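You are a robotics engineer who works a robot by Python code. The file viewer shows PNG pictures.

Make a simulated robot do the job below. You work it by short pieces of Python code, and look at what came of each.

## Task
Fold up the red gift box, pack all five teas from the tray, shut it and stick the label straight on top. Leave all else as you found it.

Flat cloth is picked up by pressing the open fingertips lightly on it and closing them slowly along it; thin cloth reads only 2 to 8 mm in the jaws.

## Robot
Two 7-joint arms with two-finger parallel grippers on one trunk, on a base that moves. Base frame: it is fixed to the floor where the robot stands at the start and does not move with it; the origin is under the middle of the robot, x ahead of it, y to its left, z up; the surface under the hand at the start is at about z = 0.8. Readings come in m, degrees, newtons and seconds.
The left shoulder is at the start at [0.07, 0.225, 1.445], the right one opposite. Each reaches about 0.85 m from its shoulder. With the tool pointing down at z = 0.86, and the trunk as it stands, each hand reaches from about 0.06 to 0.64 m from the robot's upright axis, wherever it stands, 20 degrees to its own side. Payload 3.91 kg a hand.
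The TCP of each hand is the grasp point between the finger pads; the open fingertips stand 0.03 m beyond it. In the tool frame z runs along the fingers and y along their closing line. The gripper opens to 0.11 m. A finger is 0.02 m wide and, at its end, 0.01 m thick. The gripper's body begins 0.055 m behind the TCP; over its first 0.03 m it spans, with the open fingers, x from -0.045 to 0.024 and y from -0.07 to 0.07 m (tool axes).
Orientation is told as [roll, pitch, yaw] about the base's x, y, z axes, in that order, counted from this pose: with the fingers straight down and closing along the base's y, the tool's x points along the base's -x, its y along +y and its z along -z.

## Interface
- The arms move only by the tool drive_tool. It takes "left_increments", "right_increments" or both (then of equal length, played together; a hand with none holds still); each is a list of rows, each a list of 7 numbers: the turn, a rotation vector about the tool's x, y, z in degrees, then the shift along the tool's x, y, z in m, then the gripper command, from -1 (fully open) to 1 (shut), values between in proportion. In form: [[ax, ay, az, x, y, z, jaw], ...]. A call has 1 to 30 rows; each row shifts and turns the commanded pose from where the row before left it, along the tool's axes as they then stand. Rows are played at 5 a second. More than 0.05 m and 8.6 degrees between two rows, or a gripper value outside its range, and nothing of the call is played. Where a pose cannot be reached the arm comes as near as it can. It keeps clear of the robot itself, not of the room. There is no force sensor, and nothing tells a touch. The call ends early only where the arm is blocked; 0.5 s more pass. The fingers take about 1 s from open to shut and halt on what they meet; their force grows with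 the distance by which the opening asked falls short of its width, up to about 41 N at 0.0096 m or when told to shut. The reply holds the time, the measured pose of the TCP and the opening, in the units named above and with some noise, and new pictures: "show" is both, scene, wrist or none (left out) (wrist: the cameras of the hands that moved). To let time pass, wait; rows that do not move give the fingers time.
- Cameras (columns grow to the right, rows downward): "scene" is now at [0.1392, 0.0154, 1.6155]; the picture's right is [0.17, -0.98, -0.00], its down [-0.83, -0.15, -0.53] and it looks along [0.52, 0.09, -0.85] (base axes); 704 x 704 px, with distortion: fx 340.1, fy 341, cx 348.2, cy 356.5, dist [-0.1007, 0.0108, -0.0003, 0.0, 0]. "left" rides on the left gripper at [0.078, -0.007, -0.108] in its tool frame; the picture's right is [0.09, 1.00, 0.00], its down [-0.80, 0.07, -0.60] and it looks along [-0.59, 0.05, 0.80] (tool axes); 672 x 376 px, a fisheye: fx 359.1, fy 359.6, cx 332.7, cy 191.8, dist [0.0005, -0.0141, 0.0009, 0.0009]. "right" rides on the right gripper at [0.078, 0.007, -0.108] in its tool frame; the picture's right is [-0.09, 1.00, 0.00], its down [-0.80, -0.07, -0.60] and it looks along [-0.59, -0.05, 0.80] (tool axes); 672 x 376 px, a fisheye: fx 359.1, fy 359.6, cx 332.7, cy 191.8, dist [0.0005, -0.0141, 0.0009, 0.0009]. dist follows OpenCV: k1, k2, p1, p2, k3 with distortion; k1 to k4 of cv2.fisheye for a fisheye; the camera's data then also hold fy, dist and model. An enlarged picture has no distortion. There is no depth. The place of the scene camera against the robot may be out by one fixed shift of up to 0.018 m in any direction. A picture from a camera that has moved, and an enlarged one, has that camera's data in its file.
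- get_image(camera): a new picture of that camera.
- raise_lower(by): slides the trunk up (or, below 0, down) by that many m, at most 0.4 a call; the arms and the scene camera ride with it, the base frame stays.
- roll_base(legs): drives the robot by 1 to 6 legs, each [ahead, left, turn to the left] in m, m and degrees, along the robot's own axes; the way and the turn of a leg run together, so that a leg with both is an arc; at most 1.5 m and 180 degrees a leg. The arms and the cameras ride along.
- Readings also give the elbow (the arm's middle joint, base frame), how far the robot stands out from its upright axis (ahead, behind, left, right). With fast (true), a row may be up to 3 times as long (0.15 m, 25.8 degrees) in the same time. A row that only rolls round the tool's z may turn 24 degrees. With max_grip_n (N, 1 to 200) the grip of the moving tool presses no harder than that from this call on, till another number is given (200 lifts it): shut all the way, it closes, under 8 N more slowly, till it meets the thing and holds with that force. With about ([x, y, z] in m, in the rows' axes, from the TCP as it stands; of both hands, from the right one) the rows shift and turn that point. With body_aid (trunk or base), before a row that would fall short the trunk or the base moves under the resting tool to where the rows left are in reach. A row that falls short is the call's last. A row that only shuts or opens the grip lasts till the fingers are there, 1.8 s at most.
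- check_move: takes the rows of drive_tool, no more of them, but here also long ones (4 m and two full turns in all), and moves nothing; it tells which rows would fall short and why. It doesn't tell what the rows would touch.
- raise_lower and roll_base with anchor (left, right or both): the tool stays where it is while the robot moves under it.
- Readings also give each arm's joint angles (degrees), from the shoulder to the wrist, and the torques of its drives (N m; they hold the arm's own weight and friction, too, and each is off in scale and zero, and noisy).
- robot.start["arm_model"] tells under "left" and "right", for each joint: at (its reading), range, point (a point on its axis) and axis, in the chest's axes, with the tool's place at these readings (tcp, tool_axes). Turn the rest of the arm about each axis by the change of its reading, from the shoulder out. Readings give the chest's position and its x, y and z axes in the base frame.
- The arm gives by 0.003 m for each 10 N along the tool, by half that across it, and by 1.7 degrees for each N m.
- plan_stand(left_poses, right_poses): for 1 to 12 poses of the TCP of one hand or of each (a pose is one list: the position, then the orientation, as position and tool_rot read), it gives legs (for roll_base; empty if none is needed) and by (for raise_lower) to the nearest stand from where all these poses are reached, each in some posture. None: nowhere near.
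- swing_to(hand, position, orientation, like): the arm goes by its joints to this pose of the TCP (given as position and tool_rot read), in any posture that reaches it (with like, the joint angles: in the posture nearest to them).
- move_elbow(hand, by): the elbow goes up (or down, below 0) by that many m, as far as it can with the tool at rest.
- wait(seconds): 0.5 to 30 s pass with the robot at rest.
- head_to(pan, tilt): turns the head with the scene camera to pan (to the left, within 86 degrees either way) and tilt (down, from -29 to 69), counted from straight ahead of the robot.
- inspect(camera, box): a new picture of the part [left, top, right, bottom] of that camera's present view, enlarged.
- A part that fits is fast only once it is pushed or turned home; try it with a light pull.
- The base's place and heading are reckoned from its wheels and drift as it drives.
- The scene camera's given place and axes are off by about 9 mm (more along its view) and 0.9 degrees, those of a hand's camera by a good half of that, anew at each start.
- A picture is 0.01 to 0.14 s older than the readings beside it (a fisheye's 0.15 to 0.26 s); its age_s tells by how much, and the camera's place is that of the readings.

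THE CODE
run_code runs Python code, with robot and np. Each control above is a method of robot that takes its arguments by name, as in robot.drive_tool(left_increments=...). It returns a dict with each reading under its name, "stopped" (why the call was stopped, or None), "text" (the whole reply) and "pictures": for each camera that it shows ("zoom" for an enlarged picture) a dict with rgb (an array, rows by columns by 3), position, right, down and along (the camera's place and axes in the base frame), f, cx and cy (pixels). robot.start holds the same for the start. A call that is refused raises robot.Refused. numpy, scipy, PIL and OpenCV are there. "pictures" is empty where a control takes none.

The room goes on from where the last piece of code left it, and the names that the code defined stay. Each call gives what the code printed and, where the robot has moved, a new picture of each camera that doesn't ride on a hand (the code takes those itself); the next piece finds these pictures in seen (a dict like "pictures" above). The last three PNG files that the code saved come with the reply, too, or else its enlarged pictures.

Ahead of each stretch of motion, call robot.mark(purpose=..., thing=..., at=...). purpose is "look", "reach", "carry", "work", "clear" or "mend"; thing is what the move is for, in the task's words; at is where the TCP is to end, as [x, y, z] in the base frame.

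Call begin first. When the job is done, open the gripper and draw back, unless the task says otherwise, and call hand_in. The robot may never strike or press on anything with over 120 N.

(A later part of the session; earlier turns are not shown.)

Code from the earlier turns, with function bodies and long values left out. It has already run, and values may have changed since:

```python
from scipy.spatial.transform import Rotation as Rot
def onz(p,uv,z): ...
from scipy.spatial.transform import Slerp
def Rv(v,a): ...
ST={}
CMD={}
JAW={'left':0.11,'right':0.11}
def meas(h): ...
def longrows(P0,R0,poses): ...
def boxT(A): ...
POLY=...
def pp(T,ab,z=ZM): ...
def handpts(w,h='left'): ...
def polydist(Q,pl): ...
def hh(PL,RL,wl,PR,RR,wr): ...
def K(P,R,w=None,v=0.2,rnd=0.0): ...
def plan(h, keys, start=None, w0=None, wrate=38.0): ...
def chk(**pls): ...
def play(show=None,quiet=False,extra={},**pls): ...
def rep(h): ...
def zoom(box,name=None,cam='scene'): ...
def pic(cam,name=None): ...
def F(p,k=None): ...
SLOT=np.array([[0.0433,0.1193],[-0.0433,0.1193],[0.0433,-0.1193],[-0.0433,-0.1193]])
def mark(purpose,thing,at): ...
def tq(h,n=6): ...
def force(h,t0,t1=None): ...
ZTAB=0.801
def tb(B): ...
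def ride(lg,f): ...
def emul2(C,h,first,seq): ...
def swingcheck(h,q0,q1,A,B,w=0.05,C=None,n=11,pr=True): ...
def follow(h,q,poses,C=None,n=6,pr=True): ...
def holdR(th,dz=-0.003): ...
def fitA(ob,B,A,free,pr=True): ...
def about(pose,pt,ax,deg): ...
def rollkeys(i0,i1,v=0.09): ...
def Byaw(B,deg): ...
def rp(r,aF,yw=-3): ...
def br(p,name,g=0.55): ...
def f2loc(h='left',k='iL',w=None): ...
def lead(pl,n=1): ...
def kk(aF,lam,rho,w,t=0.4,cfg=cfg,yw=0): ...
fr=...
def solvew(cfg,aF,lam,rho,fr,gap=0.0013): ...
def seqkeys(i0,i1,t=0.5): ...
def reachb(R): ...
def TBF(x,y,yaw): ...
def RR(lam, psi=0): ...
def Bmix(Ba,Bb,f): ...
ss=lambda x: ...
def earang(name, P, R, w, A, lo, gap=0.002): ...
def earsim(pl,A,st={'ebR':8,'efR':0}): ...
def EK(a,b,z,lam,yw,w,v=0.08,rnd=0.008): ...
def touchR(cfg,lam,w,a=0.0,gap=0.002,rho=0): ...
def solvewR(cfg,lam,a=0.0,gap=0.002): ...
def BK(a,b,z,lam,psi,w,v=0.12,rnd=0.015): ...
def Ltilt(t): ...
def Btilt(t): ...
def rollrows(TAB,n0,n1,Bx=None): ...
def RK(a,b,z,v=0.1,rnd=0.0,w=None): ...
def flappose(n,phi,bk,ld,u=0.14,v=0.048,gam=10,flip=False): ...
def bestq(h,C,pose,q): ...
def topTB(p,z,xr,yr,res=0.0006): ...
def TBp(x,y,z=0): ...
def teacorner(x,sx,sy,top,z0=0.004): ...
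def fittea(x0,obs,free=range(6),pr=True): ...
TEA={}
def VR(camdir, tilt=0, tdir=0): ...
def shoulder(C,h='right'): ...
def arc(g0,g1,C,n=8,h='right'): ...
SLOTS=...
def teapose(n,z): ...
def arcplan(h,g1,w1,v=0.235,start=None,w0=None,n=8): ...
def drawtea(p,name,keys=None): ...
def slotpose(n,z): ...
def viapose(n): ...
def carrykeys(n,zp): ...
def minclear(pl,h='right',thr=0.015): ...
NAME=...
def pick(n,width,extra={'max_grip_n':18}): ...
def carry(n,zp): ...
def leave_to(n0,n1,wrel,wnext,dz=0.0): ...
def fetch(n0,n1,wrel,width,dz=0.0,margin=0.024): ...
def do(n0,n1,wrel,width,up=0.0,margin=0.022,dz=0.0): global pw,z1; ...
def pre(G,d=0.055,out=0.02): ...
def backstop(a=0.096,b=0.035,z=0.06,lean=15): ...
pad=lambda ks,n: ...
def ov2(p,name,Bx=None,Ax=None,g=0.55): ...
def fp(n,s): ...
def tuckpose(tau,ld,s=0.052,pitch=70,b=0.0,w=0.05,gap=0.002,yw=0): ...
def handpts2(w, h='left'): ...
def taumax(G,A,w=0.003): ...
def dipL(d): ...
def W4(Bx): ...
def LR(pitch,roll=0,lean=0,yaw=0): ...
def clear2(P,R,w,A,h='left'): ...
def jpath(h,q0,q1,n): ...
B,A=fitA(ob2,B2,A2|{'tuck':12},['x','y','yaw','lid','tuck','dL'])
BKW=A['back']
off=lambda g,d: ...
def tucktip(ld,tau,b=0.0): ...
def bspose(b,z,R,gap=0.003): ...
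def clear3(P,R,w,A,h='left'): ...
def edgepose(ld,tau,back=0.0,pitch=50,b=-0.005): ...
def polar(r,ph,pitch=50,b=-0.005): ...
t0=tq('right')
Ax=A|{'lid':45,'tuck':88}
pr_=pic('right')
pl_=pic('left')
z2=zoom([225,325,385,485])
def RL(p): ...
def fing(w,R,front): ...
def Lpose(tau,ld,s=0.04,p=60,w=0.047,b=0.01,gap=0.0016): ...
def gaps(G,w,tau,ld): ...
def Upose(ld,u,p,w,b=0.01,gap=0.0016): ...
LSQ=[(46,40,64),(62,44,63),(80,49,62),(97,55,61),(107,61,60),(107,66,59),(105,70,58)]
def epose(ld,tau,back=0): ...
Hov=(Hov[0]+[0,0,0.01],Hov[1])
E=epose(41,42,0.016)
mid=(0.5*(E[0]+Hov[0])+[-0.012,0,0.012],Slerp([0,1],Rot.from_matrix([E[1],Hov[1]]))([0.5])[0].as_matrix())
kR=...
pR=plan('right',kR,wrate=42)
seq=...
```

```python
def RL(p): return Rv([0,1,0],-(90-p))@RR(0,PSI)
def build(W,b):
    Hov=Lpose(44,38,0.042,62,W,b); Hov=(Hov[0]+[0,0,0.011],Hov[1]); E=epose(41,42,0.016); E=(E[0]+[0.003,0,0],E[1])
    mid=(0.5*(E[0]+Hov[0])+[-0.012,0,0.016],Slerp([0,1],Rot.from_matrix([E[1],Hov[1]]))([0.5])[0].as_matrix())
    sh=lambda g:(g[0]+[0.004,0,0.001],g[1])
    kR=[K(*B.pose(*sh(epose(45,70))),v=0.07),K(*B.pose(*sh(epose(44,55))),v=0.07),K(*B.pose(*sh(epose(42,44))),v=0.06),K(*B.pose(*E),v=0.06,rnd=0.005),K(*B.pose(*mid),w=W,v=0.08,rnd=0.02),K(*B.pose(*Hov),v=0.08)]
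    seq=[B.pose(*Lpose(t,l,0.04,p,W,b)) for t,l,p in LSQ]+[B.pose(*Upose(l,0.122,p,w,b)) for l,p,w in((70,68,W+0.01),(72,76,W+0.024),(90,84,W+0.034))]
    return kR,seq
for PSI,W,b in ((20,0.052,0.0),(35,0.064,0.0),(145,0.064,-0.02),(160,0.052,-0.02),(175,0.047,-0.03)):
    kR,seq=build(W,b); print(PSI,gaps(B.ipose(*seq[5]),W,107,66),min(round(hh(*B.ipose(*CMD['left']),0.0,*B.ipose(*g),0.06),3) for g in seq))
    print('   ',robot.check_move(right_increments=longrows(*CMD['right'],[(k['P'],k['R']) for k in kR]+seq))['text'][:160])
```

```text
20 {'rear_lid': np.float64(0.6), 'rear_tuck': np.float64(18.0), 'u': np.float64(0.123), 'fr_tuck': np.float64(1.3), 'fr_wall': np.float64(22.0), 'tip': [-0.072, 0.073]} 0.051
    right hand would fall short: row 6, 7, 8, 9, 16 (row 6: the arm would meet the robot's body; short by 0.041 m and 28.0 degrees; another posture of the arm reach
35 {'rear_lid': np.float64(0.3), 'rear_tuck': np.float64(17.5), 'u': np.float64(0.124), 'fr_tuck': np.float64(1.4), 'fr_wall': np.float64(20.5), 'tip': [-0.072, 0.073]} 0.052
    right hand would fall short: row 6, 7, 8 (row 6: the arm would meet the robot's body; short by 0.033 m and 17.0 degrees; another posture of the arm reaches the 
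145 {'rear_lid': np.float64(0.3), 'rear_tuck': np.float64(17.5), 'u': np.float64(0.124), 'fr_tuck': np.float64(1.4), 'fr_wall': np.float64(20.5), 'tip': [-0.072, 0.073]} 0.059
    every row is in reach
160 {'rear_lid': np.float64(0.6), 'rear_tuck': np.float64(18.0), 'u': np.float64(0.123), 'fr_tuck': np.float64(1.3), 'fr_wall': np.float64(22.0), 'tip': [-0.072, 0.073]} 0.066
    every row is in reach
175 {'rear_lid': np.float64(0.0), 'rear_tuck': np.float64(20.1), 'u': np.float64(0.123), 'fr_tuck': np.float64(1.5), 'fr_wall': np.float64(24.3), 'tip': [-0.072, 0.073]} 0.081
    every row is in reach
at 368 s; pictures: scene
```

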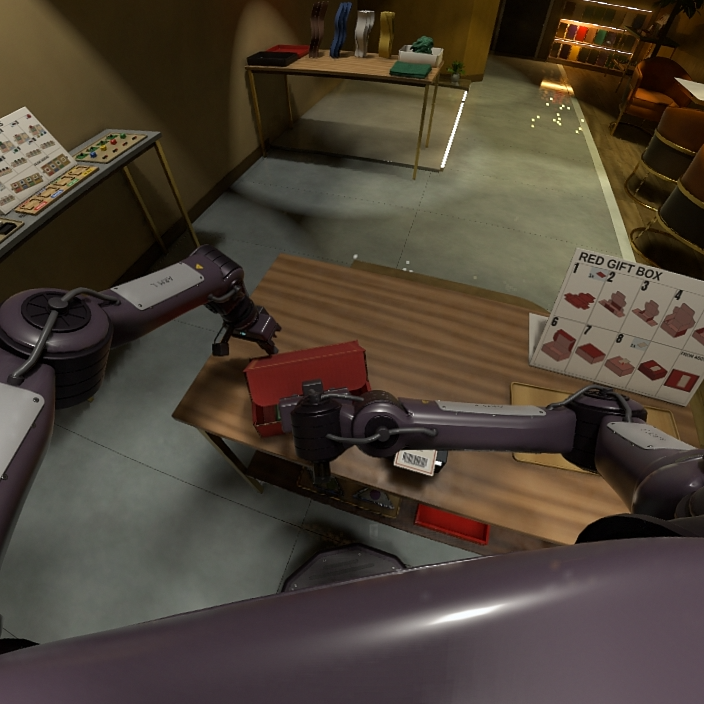

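```python
PSI,W,bb=170,0.046,-0.005
kR,seq=build(W,bb); print(gaps(B.ipose(*seq[5]),W,107,66),min(round(hh(*B.ipose(*CMD['left']),0.0,*B.ipose(*g),0.06),3) for g in seq))
t=robot.check_move(right_increments=longrows(*CMD['right'],[(k['P'],k['R']) for k in kR]+seq))['text']; print(t[:200])
pR=plan('right',kR,wrate=42); print([min(clear2(*B.ipose(P,R),w,A|{'lid':l,'tuck':t_},'right')[1] for l,t_ in((38,43),(42,50),(36,48))) for P,R,w in pR[6:]])
if t.startswith('every'):
    mark('reach','tuck flap and lid',pR[-1][0]); r=play(right=pR)
Ax=A|{'lid':39,'tuck':46}
pr_=pic('right'); ov2(pr_,'r.png',B,Ax); pl_=pic('left'); ov2(pl_,'l.png',B,Ax); z2=zoom([225,315,385,475]); ov2(z2,'z2.png',B,Ax,0.7)
```

```text
{'rear_lid': np.float64(0.1), 'rear_tuck': np.float64(17.2), 'u': np.float64(0.124), 'fr_tuck': np.float64(1.4), 'fr_wall': np.float64(23.4), 'tip': [-0.072, 0.073]} 0.062
every row is in reach
[np.float64(11.7), np.float64(13.0), np.float64(14.2), np.float64(16.5), np.float64(16.5), np.float64(15.2), np.float64(12.7), np.float64(9.8), np.float64(9.3), np.float64(9.4), np.float64(9.9)]
right err mm [0.8 1.3 0.7] deg [0.2 0.2 0.1] w 0.0461 q [24.1, 9.8, -49.2, 111.0, 19.1, -101.2, 110.8] tq [11.01, -3.42, 2.34, 7.15, 0.16, 0.57, 0.07] elb [-0.016 -0.684  0.279]
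at 372 s; pictures: scene, r.png, l.png, z2.png
```

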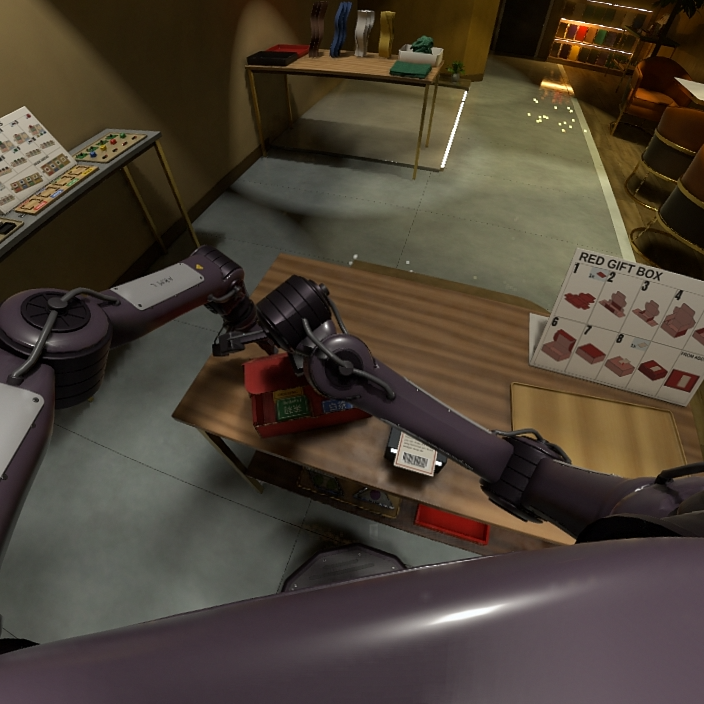

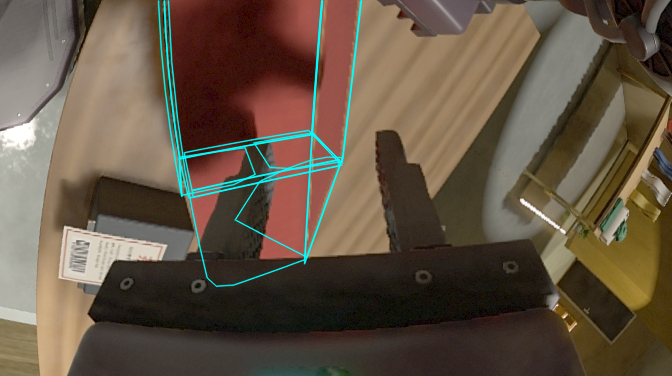

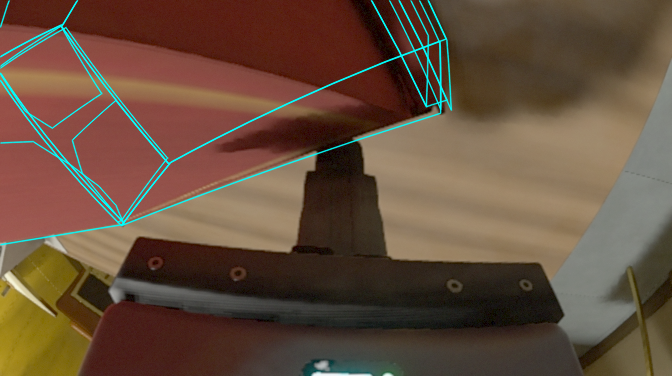

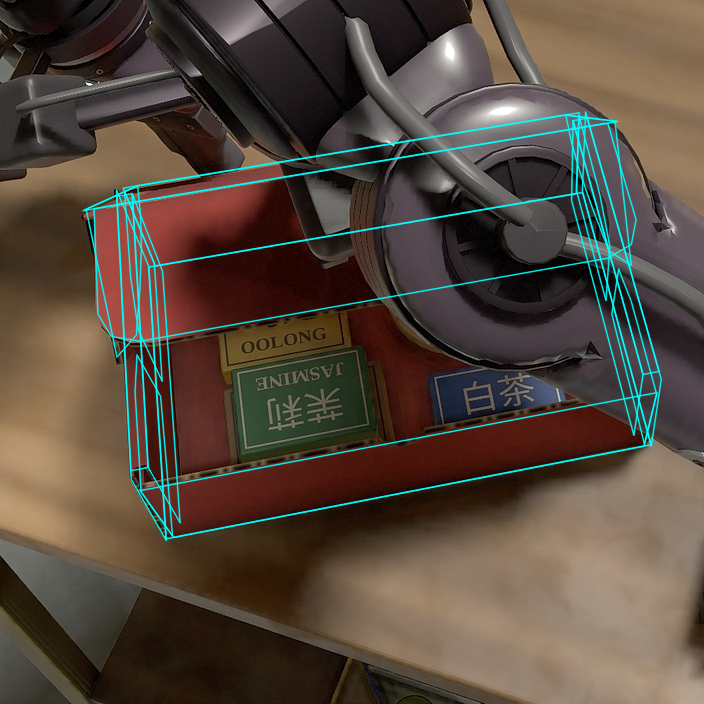

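```python
print(A, W, bb, PSI, LSQ)
print(JAW, {h:B.ipose(*CMD[h])[0] for h in CMD})
p=pic('scene','s0.png')
p2=pic('right','r0.png')
```

```text
{'back': np.float64(90.0069728501605), 'front': np.float64(84.52225824120333), 'efL': 90, 'lid': np.float64(38.36709175137477), 'ebL': 90, 'oL': 90, 'sL': 90, 'iL': 90, 'ebR': 90, 'efR': 90, 'oR': 90, 'sR': 90, 'iR': 90, 'dL': np.float64(87.3864061337394), 'dR': np.float64(88.85005899976898), 'tuck': np.float64(9.36930627746991)} 0.046 -0.005 170 [(46, 40, 64), (62, 44, 63), (80, 49, 62), (97, 55, 61), (107, 61, 60), (107, 66, 59), (105, 70, 58)]
{'left': 0.0, 'right': 0.046} {'left': array([0.095 , 0.0783, 0.0918]), 'right': array([-0.0443, -0.0001,  0.2661])}
at 372 s; pictures: s0.png, r0.png
```

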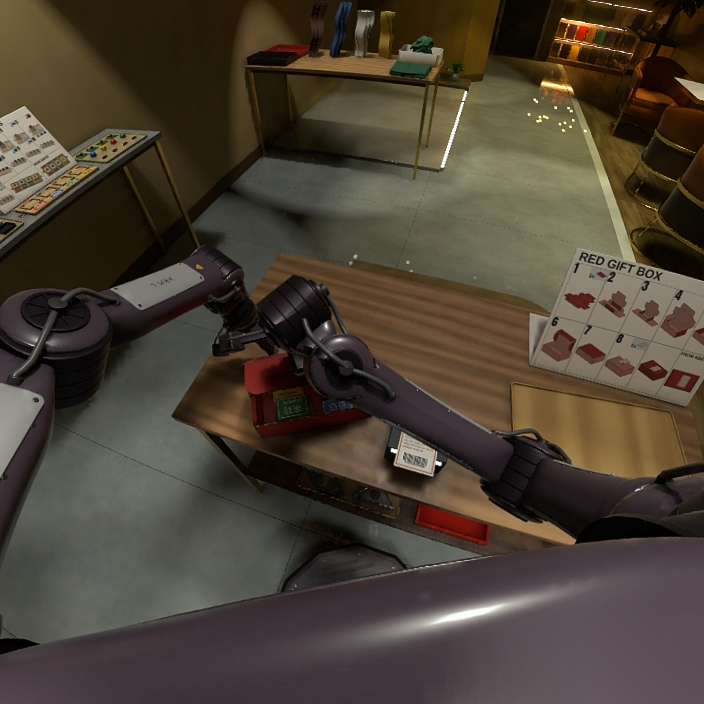

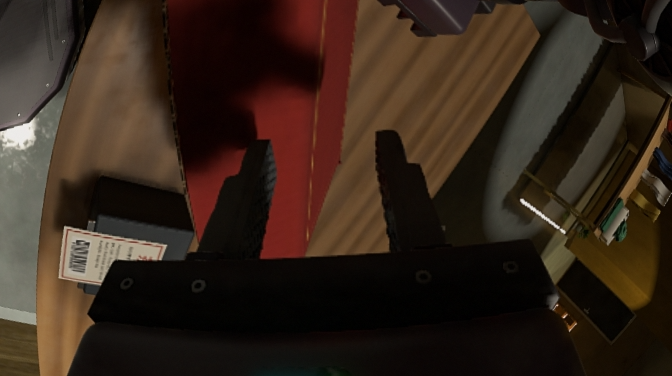

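```python
A['tuck']=46; A['lid']=39
for tau,ld,p in LSQ:
    G=Lpose(tau,ld,0.04,p,W,bb); print(tau,ld,p,G[0].round(3),gaps(G,W,tau,ld))
for ld,p,w in [(70,68,W+0.01),(72,76,W+0.024),(90,84,W+0.034)]:
    G=Upose(ld,0.122,p,w,bb); print(ld,p,w,G[0].round(3),gaps(G,w,100 if ld<80 else 95,ld))
print(len(seq), type(seq[0]), len(seq[0]))
z=zoom((215,320,395,460),'z0.png'); br(z,'z0.png',0.6)
ov2(z,'z1.png')
```

```text
46 40 64 [-0.046 -0.     0.248] {'rear_lid': np.float64(29.3), 'rear_tuck': np.float64(29.3), 'u': np.float64(0.179), 'fr_tuck': np.float64(1.6), 'fr_wall': np.float64(130.4), 'tip': [-0.091, 0.207]}
62 44 63 [-0.056 -0.     0.225] {'rear_lid': np.float64(14.4), 'rear_tuck': np.float64(14.4), 'u': np.float64(0.167), 'fr_tuck': np.float64(1.3), 'fr_wall': np.float64(105.7), 'tip': [-0.097, 0.174]}
80 49 62 [-0.06 -0.    0.2 ] {'rear_lid': np.float64(5.8), 'rear_tuck': np.float64(8.3), 'u': np.float64(0.152), 'fr_tuck': np.float64(1.3), 'fr_wall': np.float64(80.1), 'tip': [-0.093, 0.139]}
97 55 61 [-0.062 -0.     0.176] {'rear_lid': np.float64(1.6), 'rear_tuck': np.float64(11.0), 'u': np.float64(0.138), 'fr_tuck': np.float64(1.4), 'fr_wall': np.float64(56.3), 'tip': [-0.081, 0.108]}
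107 61 60 [-0.063 -0.     0.157] {'rear_lid': np.float64(0.1), 'rear_tuck': np.float64(15.4), 'u': np.float64(0.128), 'fr_tuck': np.float64(1.5), 'fr_wall': np.float64(37.3), 'tip': [-0.071, 0.087]}
107 66 59 [-0.066 -0.     0.143] {'rear_lid': np.float64(0.1), 'rear_tuck': np.float64(17.2), 'u': np.float64(0.124), 'fr_tuck': np.float64(1.4), 'fr_wall': np.float64(23.4), 'tip': [-0.072, 0.073]}
105 70 58 [-0.07  -0.     0.133] {'rear_lid': np.float64(0.2), 'rear_tuck': np.float64(17.7), 'u': np.float64(0.123), 'fr_tuck': np.float64(1.4), 'fr_wall': np.float64(12.6), 'tip': [-0.073, 0.063]}
70 68 0.056 [-0.069 -0.011  0.142] {'rear_lid': np.float64(1.3), 'rear_tuck': np.float64(26.6), 'u': np.float64(0.122), 'fr_tuck': np.float64(9.6), 'fr_wall': np.float64(21.2), 'tip': [-0.079, 0.064]}
72 76 0.07 [-0.076 -0.012  0.141] {'rear_lid': np.float64(1.4), 'rear_tuck': np.float64(29.1), 'u': np.float64(0.122), 'fr_tuck': np.float64(27.5), 'fr_wall': np.float64(27.6), 'tip': [-0.079, 0.058]}
90 84 0.08 [-0.086 -0.013  0.107] {'rear_lid': np.float64(1.3), 'rear_tuck': np.float64(31.2), 'u': np.float64(0.122), 'fr_tuck': np.float64(44.1), 'fr_wall': np.float64(30.7), 'tip': [-0.07, 0.008]}
10 <class 'tuple'> 2
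at 372 s; pictures: z0.png, z1.png
```

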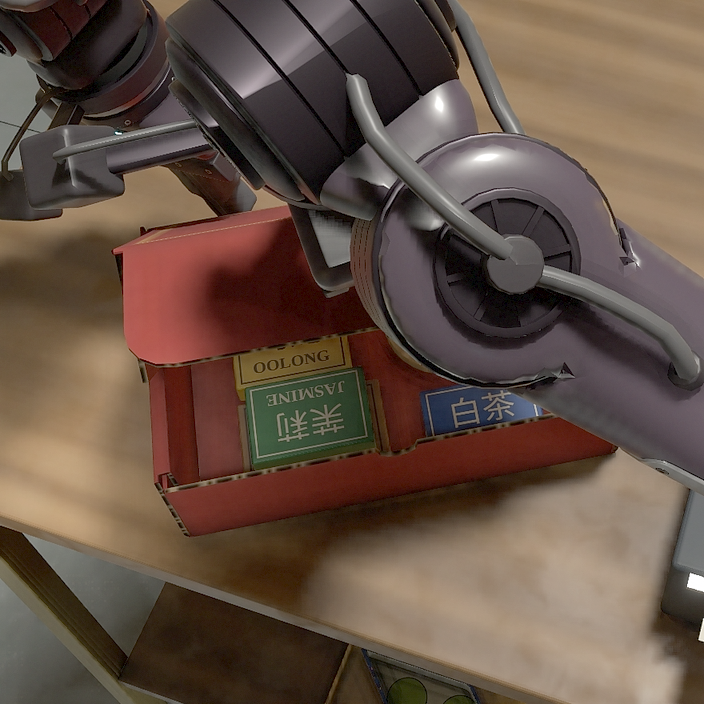

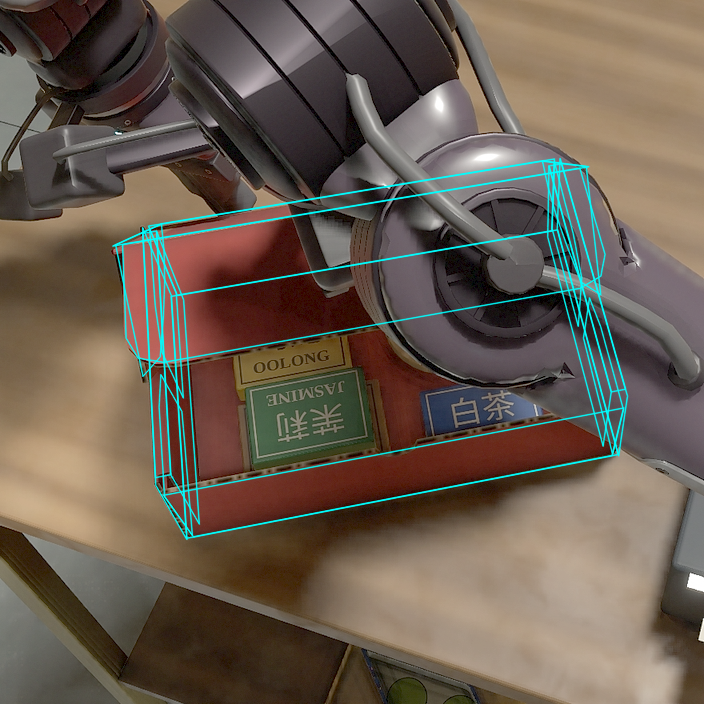

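```python
for zt in (0.05,0.055,0.06,0.065,0.07):
    print(zt,[B.inv(onz(F(z),uv,ZTAB+zt)).round(3)[:2].tolist() for uv in [(245,385),(365,369),(374,448),(251,470),(258,462),(367,443)]])
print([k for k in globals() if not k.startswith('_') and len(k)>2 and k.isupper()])
print(POLY['tuck'], POLY['front'])
```

```text
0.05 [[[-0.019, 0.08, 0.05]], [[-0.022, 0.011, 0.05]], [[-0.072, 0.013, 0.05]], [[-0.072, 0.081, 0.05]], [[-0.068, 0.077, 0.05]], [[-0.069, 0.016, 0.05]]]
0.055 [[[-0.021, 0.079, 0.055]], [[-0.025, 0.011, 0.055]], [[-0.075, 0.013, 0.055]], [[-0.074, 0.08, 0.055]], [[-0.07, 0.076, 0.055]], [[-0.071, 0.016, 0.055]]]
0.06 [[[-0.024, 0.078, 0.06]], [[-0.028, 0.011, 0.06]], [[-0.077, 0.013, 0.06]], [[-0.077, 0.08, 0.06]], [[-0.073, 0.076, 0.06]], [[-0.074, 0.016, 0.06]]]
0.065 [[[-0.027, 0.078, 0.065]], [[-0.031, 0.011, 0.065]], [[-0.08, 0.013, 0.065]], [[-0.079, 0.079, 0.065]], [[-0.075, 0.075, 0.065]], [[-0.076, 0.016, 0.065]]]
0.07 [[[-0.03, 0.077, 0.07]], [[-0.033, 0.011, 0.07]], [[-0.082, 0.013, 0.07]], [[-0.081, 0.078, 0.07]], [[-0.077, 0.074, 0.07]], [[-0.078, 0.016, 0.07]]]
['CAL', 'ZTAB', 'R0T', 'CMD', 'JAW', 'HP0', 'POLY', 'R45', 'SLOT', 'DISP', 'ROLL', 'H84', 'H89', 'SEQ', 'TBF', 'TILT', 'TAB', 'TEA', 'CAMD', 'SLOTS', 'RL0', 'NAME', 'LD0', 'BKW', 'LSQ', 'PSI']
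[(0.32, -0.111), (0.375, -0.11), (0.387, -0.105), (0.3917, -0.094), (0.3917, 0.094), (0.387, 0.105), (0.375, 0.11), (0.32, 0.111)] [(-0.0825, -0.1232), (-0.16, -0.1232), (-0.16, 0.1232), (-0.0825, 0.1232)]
at 372 s; pictures: none, as the robot has not moved
```

```python
print(TEA); print(SLOTS); print(SLOT); print(NAME)
z2=zoom((250,370,370,440),'z0.png'); br(z2,'z0.png',0.6)
```

```text
{'blue': array([  0.2809,  -0.8456, -48.2405,   0.069 ,   0.0498,   0.0146]), 'brown': array([ 0.1918, -0.8512, 79.8039,  0.0849,  0.0531,  0.0132]), 'yellow': array([ 0.3147, -0.9918, 88.4566,  0.0697,  0.0475,  0.0141]), 'green': array([ 0.2577, -1.1185, 13.5853,  0.0692,  0.0505,  0.0139]), 'round': array([ 0.2164, -0.9942,  0.    ,  0.077 ,  0.077 ,  0.015 ])}
{'round': (0.027, -0.046, 180), 'yellow': (0.028, 0.05, 180), 'blue': (-0.042, -0.054, 180), 'brown': (-0.033, 0.043, 180), 'green': (-0.03, 0.044, 270)}
[[ 0.0433  0.1193]
 [-0.0433  0.1193]
 [ 0.0433 -0.1193]
 [-0.0433 -0.1193]]
{'round': 'round pu-erh tea', 'yellow': 'yellow oolong tea', 'blue': 'blue white-peony tea', 'brown': 'brown dark tea', 'green': 'green jasmine tea'}
at 372 s; pictures: z0.png
```

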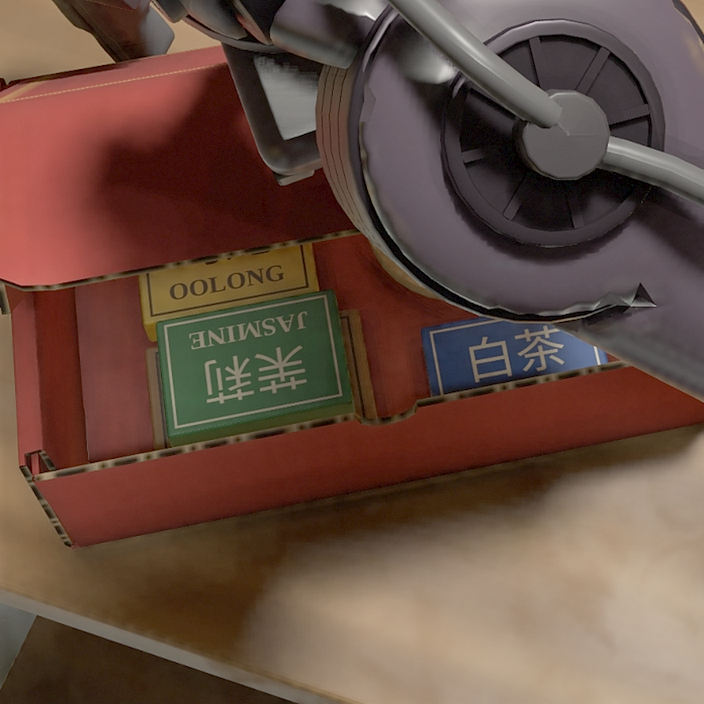

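```python
keys=[]
for i,(tau,ld,p) in enumerate(LSQ[:5]):
    G=Lpose(tau,ld,0.04,p,W,bb); P,R=B.pose(*G); keys.append(K(P,R,W,v=0.07 if i<3 else 0.05,rnd=0.008 if i<4 else 0))
pl=plan('right',keys); print(len(pl)); print(chk(right=pl))
print('hand-hand',min(hh(*CMD['left'],JAW['left'],P,R,w) for P,R,w in pl))
t0R=tq('right'); t0L=tq('left')
mark('work','tuck flap of the red gift box lid',pl[-1][0])
r=play(right=pl)
print(r['stopped'],'F right',force('right',t0R).round(1),'F left',force('left',t0L).round(1))
A['lid']=61; A['tuck']=107
z=zoom((215,320,395,460)); br(z,'z0.png',0.6); ov2(z,'z1.png')
p2=pic('right'); br(p2,'r0.png',0.6)
```

```text
10
every row is in reach
hand-hand 0.06676959912545262
right err mm [-1.8 -2.3  1.4] deg [-0.3  0.8 -0.3] w 0.0462 q [17.2, 15.6, -57.2, 104.7, 22.9, -84.8, 115.4] tq [10.09, -3.36, 3.45, 6.02, 0.35, 1.59, 0.0] elb [-0.03  -0.726  0.268]
None F right [ 3.6  2.1 -3.9] F left [-0.7 -3.  -6. ]
at 374 s; pictures: scene, z0.png, z1.png, r0.png
```

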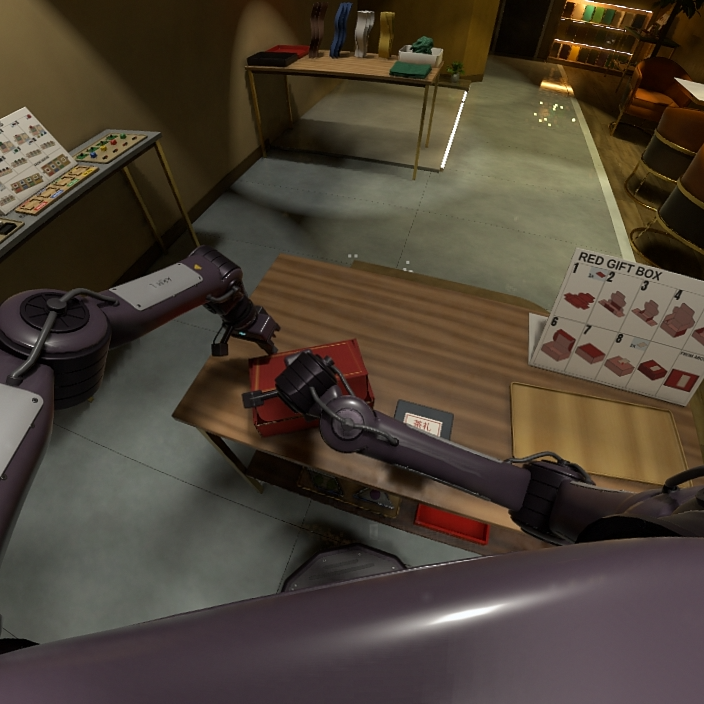

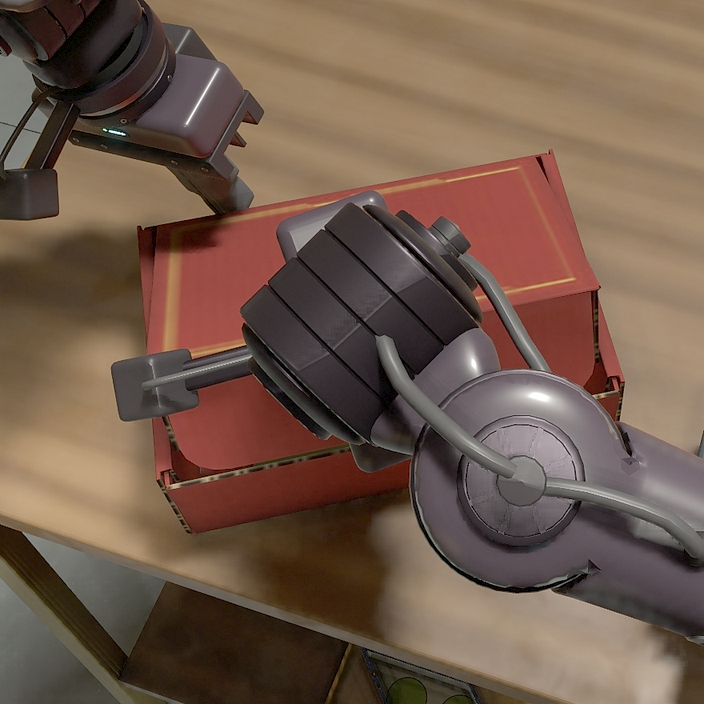

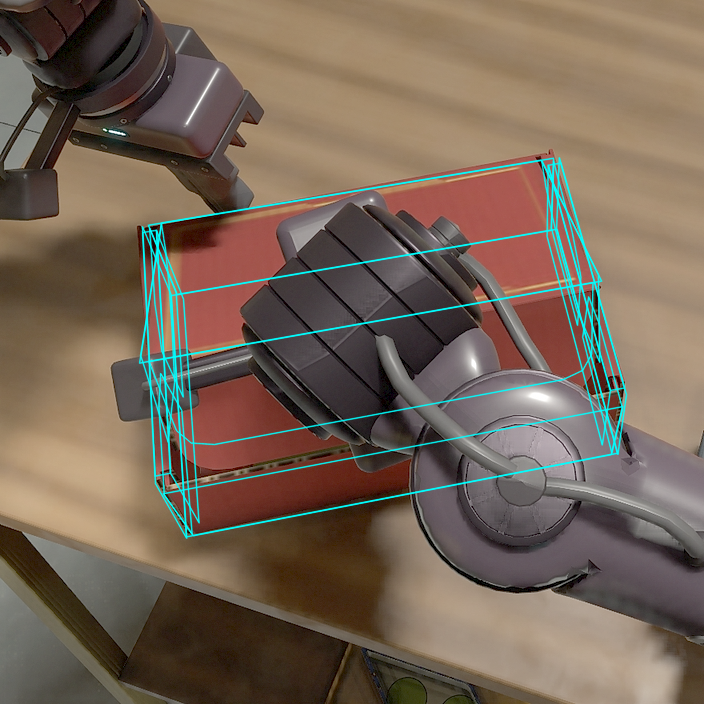

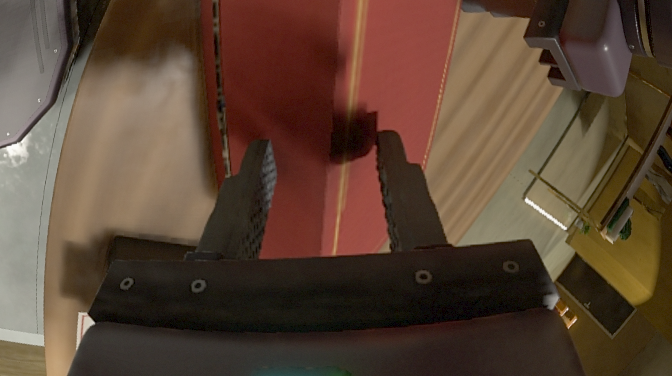

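```python
za=zoom((240,375,320,455)); br(za,'z0.png',0.6)
zb=zoom((325,335,405,415)); br(zb,'z1.png',0.6)
zc=zoom((160,0,360,200),cam='right'); br(zc,'r0.png',0.5)
```

```text
at 374 s; pictures: z0.png, z1.png, r0.png
```

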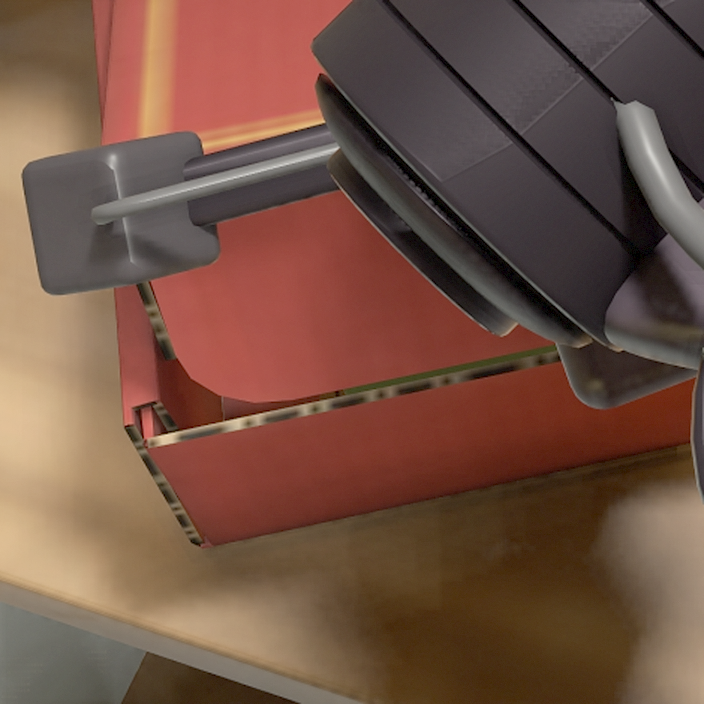

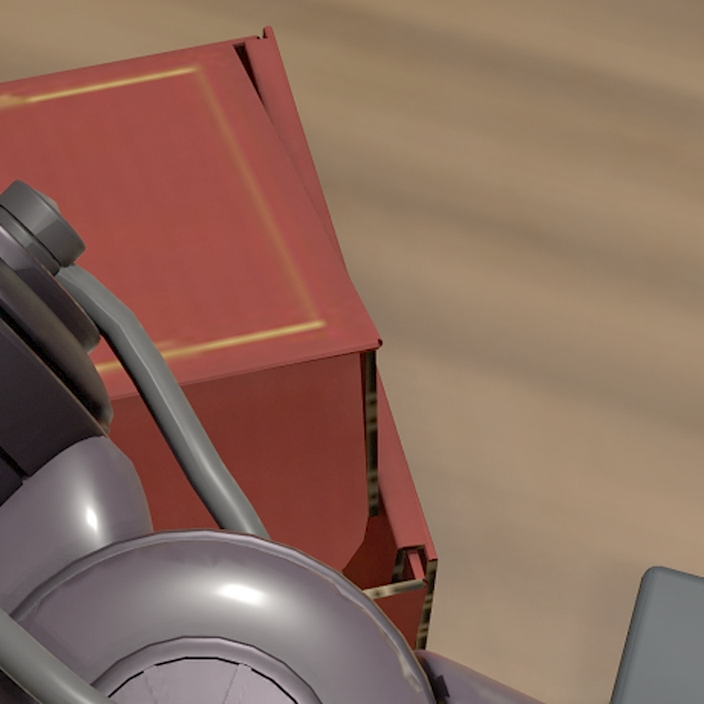

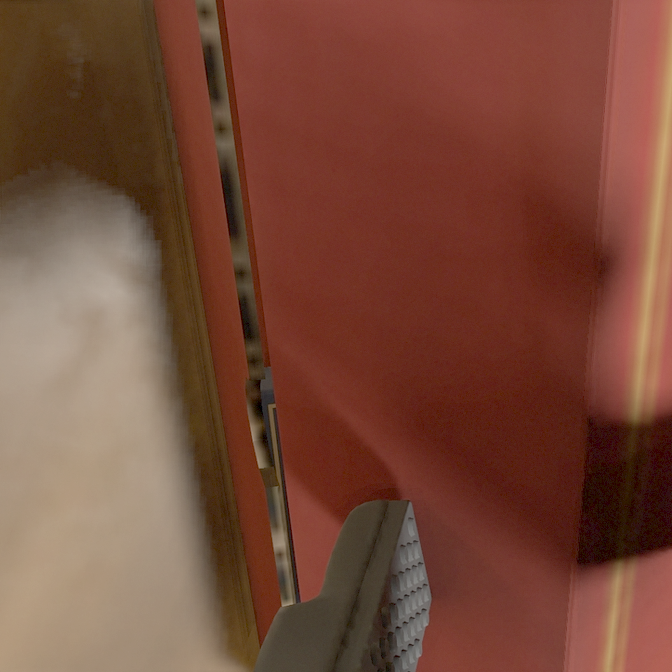

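```python
print({k:POLY[k] for k in ['lid','back','oL','oR']})
ob=[(za,'front',(-0.16,0.1195),(148,443)),(za,'tuck',(0.375,0.11),(174,358)),(za,'tuck',(0.3917,0.094),(253,402)),
    (zb,'lid',(0.32,-0.1155),(379,346)),(zb,'tuck',(0.375,-0.11),(368,517)),(zb,'front',(-0.16,-0.1195),(422,584)),(zb,'lid',(0.1605,-0.1155),(234,45)),(za,'front',(-0.0825,0.1195),(204,546))]
B2,A2=fitA(ob,B,A,['x','y','yaw','lid','tuck','front'])
print(tb(B)); T=boxT(A2); print('tip',pp(T['tuck'],[(0.3917,0)]).round(4),'wall top',pp(T['front'],[(-0.16,0)]).round(4))
ov2(za,'z0.png',B2,A2); ov2(zb,'z1.png',B2,A2); ov2(zc,'r0.png',B2,A2)
```

```text
{'lid': [(0.161, -0.1155), (0.32, -0.1155), (0.32, 0.1155), (0.161, 0.1155)], 'back': [(0.0825, -0.1232), (0.161, -0.1232), (0.161, 0.1232), (0.0825, 0.1232)], 'oL': [(-0.0833, 0.127), (0.0833, 0.127), (0.0833, 0.204), (-0.0833, 0.204)], 'oR': [(-0.0833, -0.127), (0.0833, -0.127), (0.0833, -0.204), (-0.0833, -0.204)]}
(array([ 0.1484, -0.2958]), np.float64(30.58)) z 0.8010 rp [0. 0.] {'back': 90.0, 'front': 86.9, 'efL': 90.0, 'lid': 63.5, 'ebL': 90.0, 'oL': 90.0, 'sL': 90.0, 'iL': 90.0, 'ebR': 90.0, 'efR': 90.0, 'oR': 90.0, 'sR': 90.0, 'iR': 90.0, 'dL': 87.4, 'dR': 88.9, 'tuck': 98.1} res [  5  -2  -2   2   5  -7   0  -2  -4  11 -13  11  -1  -2  15   2]
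(array([ 0.148 , -0.2978]), np.float64(29.82))
tip [[-0.0824  0.      0.0826]] wall top [[-0.0867  0.      0.0786]]
at 374 s; pictures: z0.png, z1.png, r0.png
```

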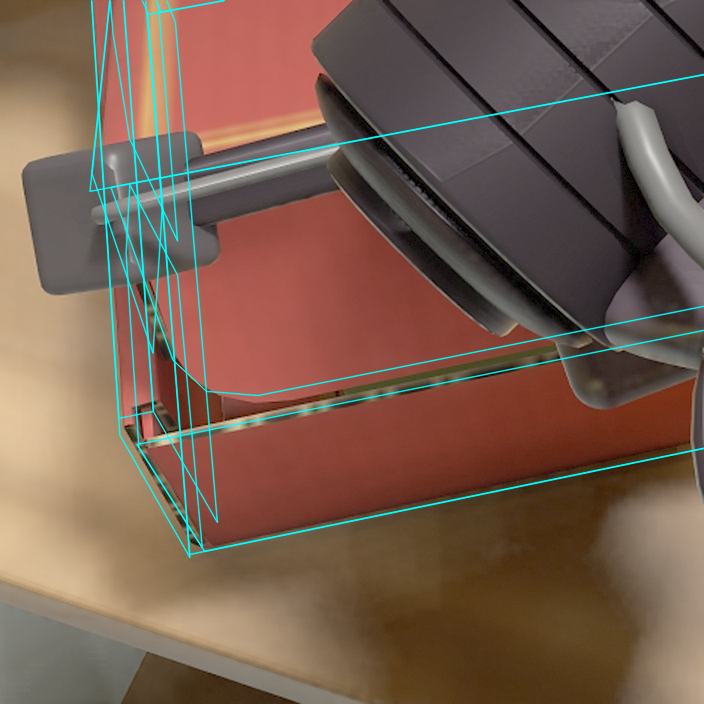

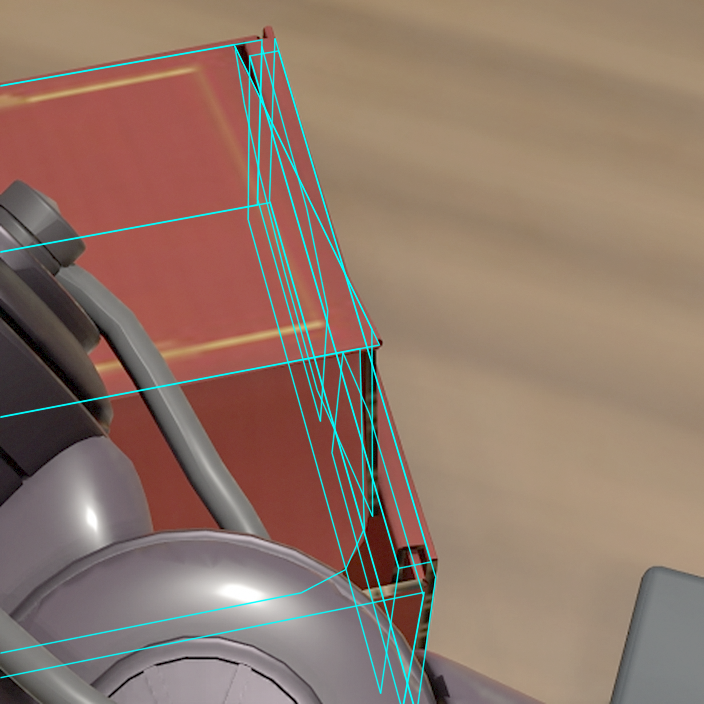

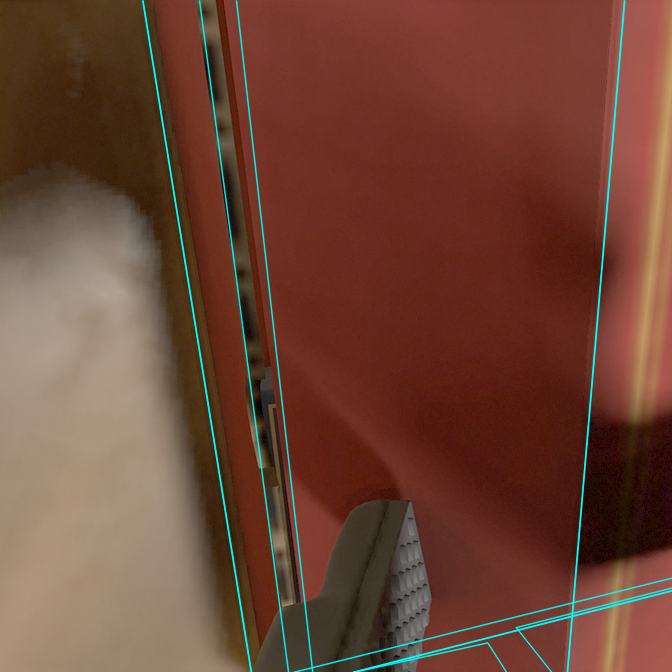

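```python
Bn=B2
Gm=Bn.ipose(*meas('right')); Gc=Bn.ipose(*CMD['right']); print(Gm[0].round(4),Gc[0].round(4))
for tau,ld in [(98,63.5),(100,62.5),(103,62),(98,62)]:
    print(tau,ld,gaps(Gm,W,tau,ld))
for da,dz in [(0.006,0),(0.007,-0.003),(0.006,-0.012),(0.003,-0.022)]:
    G=(Gm[0]+[da,0,dz],Gm[1])
    # solve lid then tuck
    g0=gaps(Gm,W,98,63.5)
    best=None
    for ld in np.arange(55,80,0.5):
        T=boxT(A|{'lid':ld}); re,off=fing(W,G[1],False); hgt=(-((re+G[0]-T['lid'][:3,3])@T['lid'][:3,:3])[:,2]).min()
        if ld==55 and da==0.006 and dz==0:
            T0=boxT(A|{'lid':63.5,'tuck':98}); h0=(-((re+Gm[0]-T0['lid'][:3,3])@T0['lid'][:3,:3])[:,2]).min(); fr,_=fing(W,Gm[1],True); k0=(-((fr+Gm[0]-T0['tuck'][:3,3])@T0['tuck'][:3,:3])[:,2]).min(); print('h0',h0,'k0',k0)
        if hgt>=h0: break
    for tau in np.arange(85,130,0.5):
        T=boxT(A|{'lid':ld,'tuck':tau}); k=(-((fr+G[0]-T['tuck'][:3,3])@T['tuck'][:3,:3])[:,2]).min()
        if k>=k0: break
    print(da,dz,'ld',ld,'tau',tau,tucktip(ld,tau).round(4),gaps(G,W,tau,ld))
```

```text
[-0.0664 -0.0027  0.158 ] [-0.0642 -0.0008  0.1566]
98 63.5 {'rear_lid': np.float64(4.0), 'rear_tuck': np.float64(18.9), 'u': np.float64(0.131), 'fr_tuck': np.float64(0.7), 'fr_wall': np.float64(37.6), 'tip': [-0.083, 0.083]}
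100 62.5 {'rear_lid': np.float64(1.8), 'rear_tuck': np.float64(16.7), 'u': np.float64(0.131), 'fr_tuck': np.float64(1.7), 'fr_wall': np.float64(37.6), 'tip': [-0.08, 0.085]}
103 62 {'rear_lid': np.float64(0.6), 'rear_tuck': np.float64(15.5), 'u': np.float64(0.131), 'fr_tuck': np.float64(3.5), 'fr_wall': np.float64(37.6), 'tip': [-0.076, 0.085]}
98 62 {'rear_lid': np.float64(0.6), 'rear_tuck': np.float64(15.5), 'u': np.float64(0.131), 'fr_tuck': np.float64(0.5), 'fr_wall': np.float64(37.6), 'tip': [-0.082, 0.087]}
h0 0.0027987915720627467 k0 -0.000507169911654387
0.006 0 ld 62.5 tau 108.5 [-0.0698  0.      0.0823] {'rear_lid': np.float64(4.5), 'rear_tuck': np.float64(21.9), 'u': np.float64(0.126), 'fr_tuck': np.float64(0.8), 'fr_wall': np.float64(39.4), 'tip': [-0.07, 0.082]}
0.007 -0.003 ld 63.5 tau 112.0 [-0.0654  0.      0.0792] {'rear_lid': np.float64(4.5), 'rear_tuck': np.float64(23.6), 'u': np.float64(0.123), 'fr_tuck': np.float64(1.0), 'fr_wall': np.float64(37.0), 'tip': [-0.065, 0.079]}
0.006 -0.012 ld 67.5 tau 114.5 [-0.0619  0.      0.0689] {'rear_lid': np.float64(4.4), 'rear_tuck': np.float64(27.3), 'u': np.float64(0.12), 'fr_tuck': np.float64(1.0), 'fr_wall': np.float64(28.5), 'tip': [-0.062, 0.069]}
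0.003 -0.022 ld 72.5 tau 113.0 [-0.0623  0.      0.0562] {'rear_lid': np.float64(4.5), 'rear_tuck': np.float64(30.3), 'u': np.float64(0.118), 'fr_tuck': np.float64(0.8), 'fr_wall': np.float64(18.5), 'tip': [-0.062, 0.056]}
at 374 s; pictures: none, as the robot has not moved
```

```python
B=Bn; A=dict(A2)
Gc=B.ipose(*CMD['right'])
keys=[K(*B.pose(Gc[0]+[0.005,0,0.0],Gc[1]),W,v=0.02,rnd=0.002),K(*B.pose(Gc[0]+[0.002,0,-0.012],Gc[1]),W,v=0.03)]
pl=plan('right',keys); print(len(pl))
mark('work','tuck flap of the red gift box lid',pl[-1][0])
r=play(right=pl)
print(r['stopped'],'F right',force('right',t0R).round(1),'F left',force('left',t0L).round(1))
za=zoom((240,375,320,455)); br(za,'z0.png',0.6)
zb=zoom((325,335,405,415)); br(zb,'z1.png',0.6)
zc=zoom((160,0,360,200),cam='right'); br(zc,'r0.png',0.5)
```

```text
4
right err mm [-0.6 -0.3  0.3] deg [-0.1  0.5 -0.2] w 0.0467 q [16.5, 15.1, -56.9, 102.8, 23.0, -82.3, 115.1] tq [9.77, -2.96, 3.28, 6.17, 0.36, 1.27, -0.02] elb [-0.039 -0.727  0.267]
None F right [ 2.   0.5 -3.1] F left [-1.  -4.2 -6. ]
at 376 s; pictures: scene, z0.png, z1.png, r0.png
```

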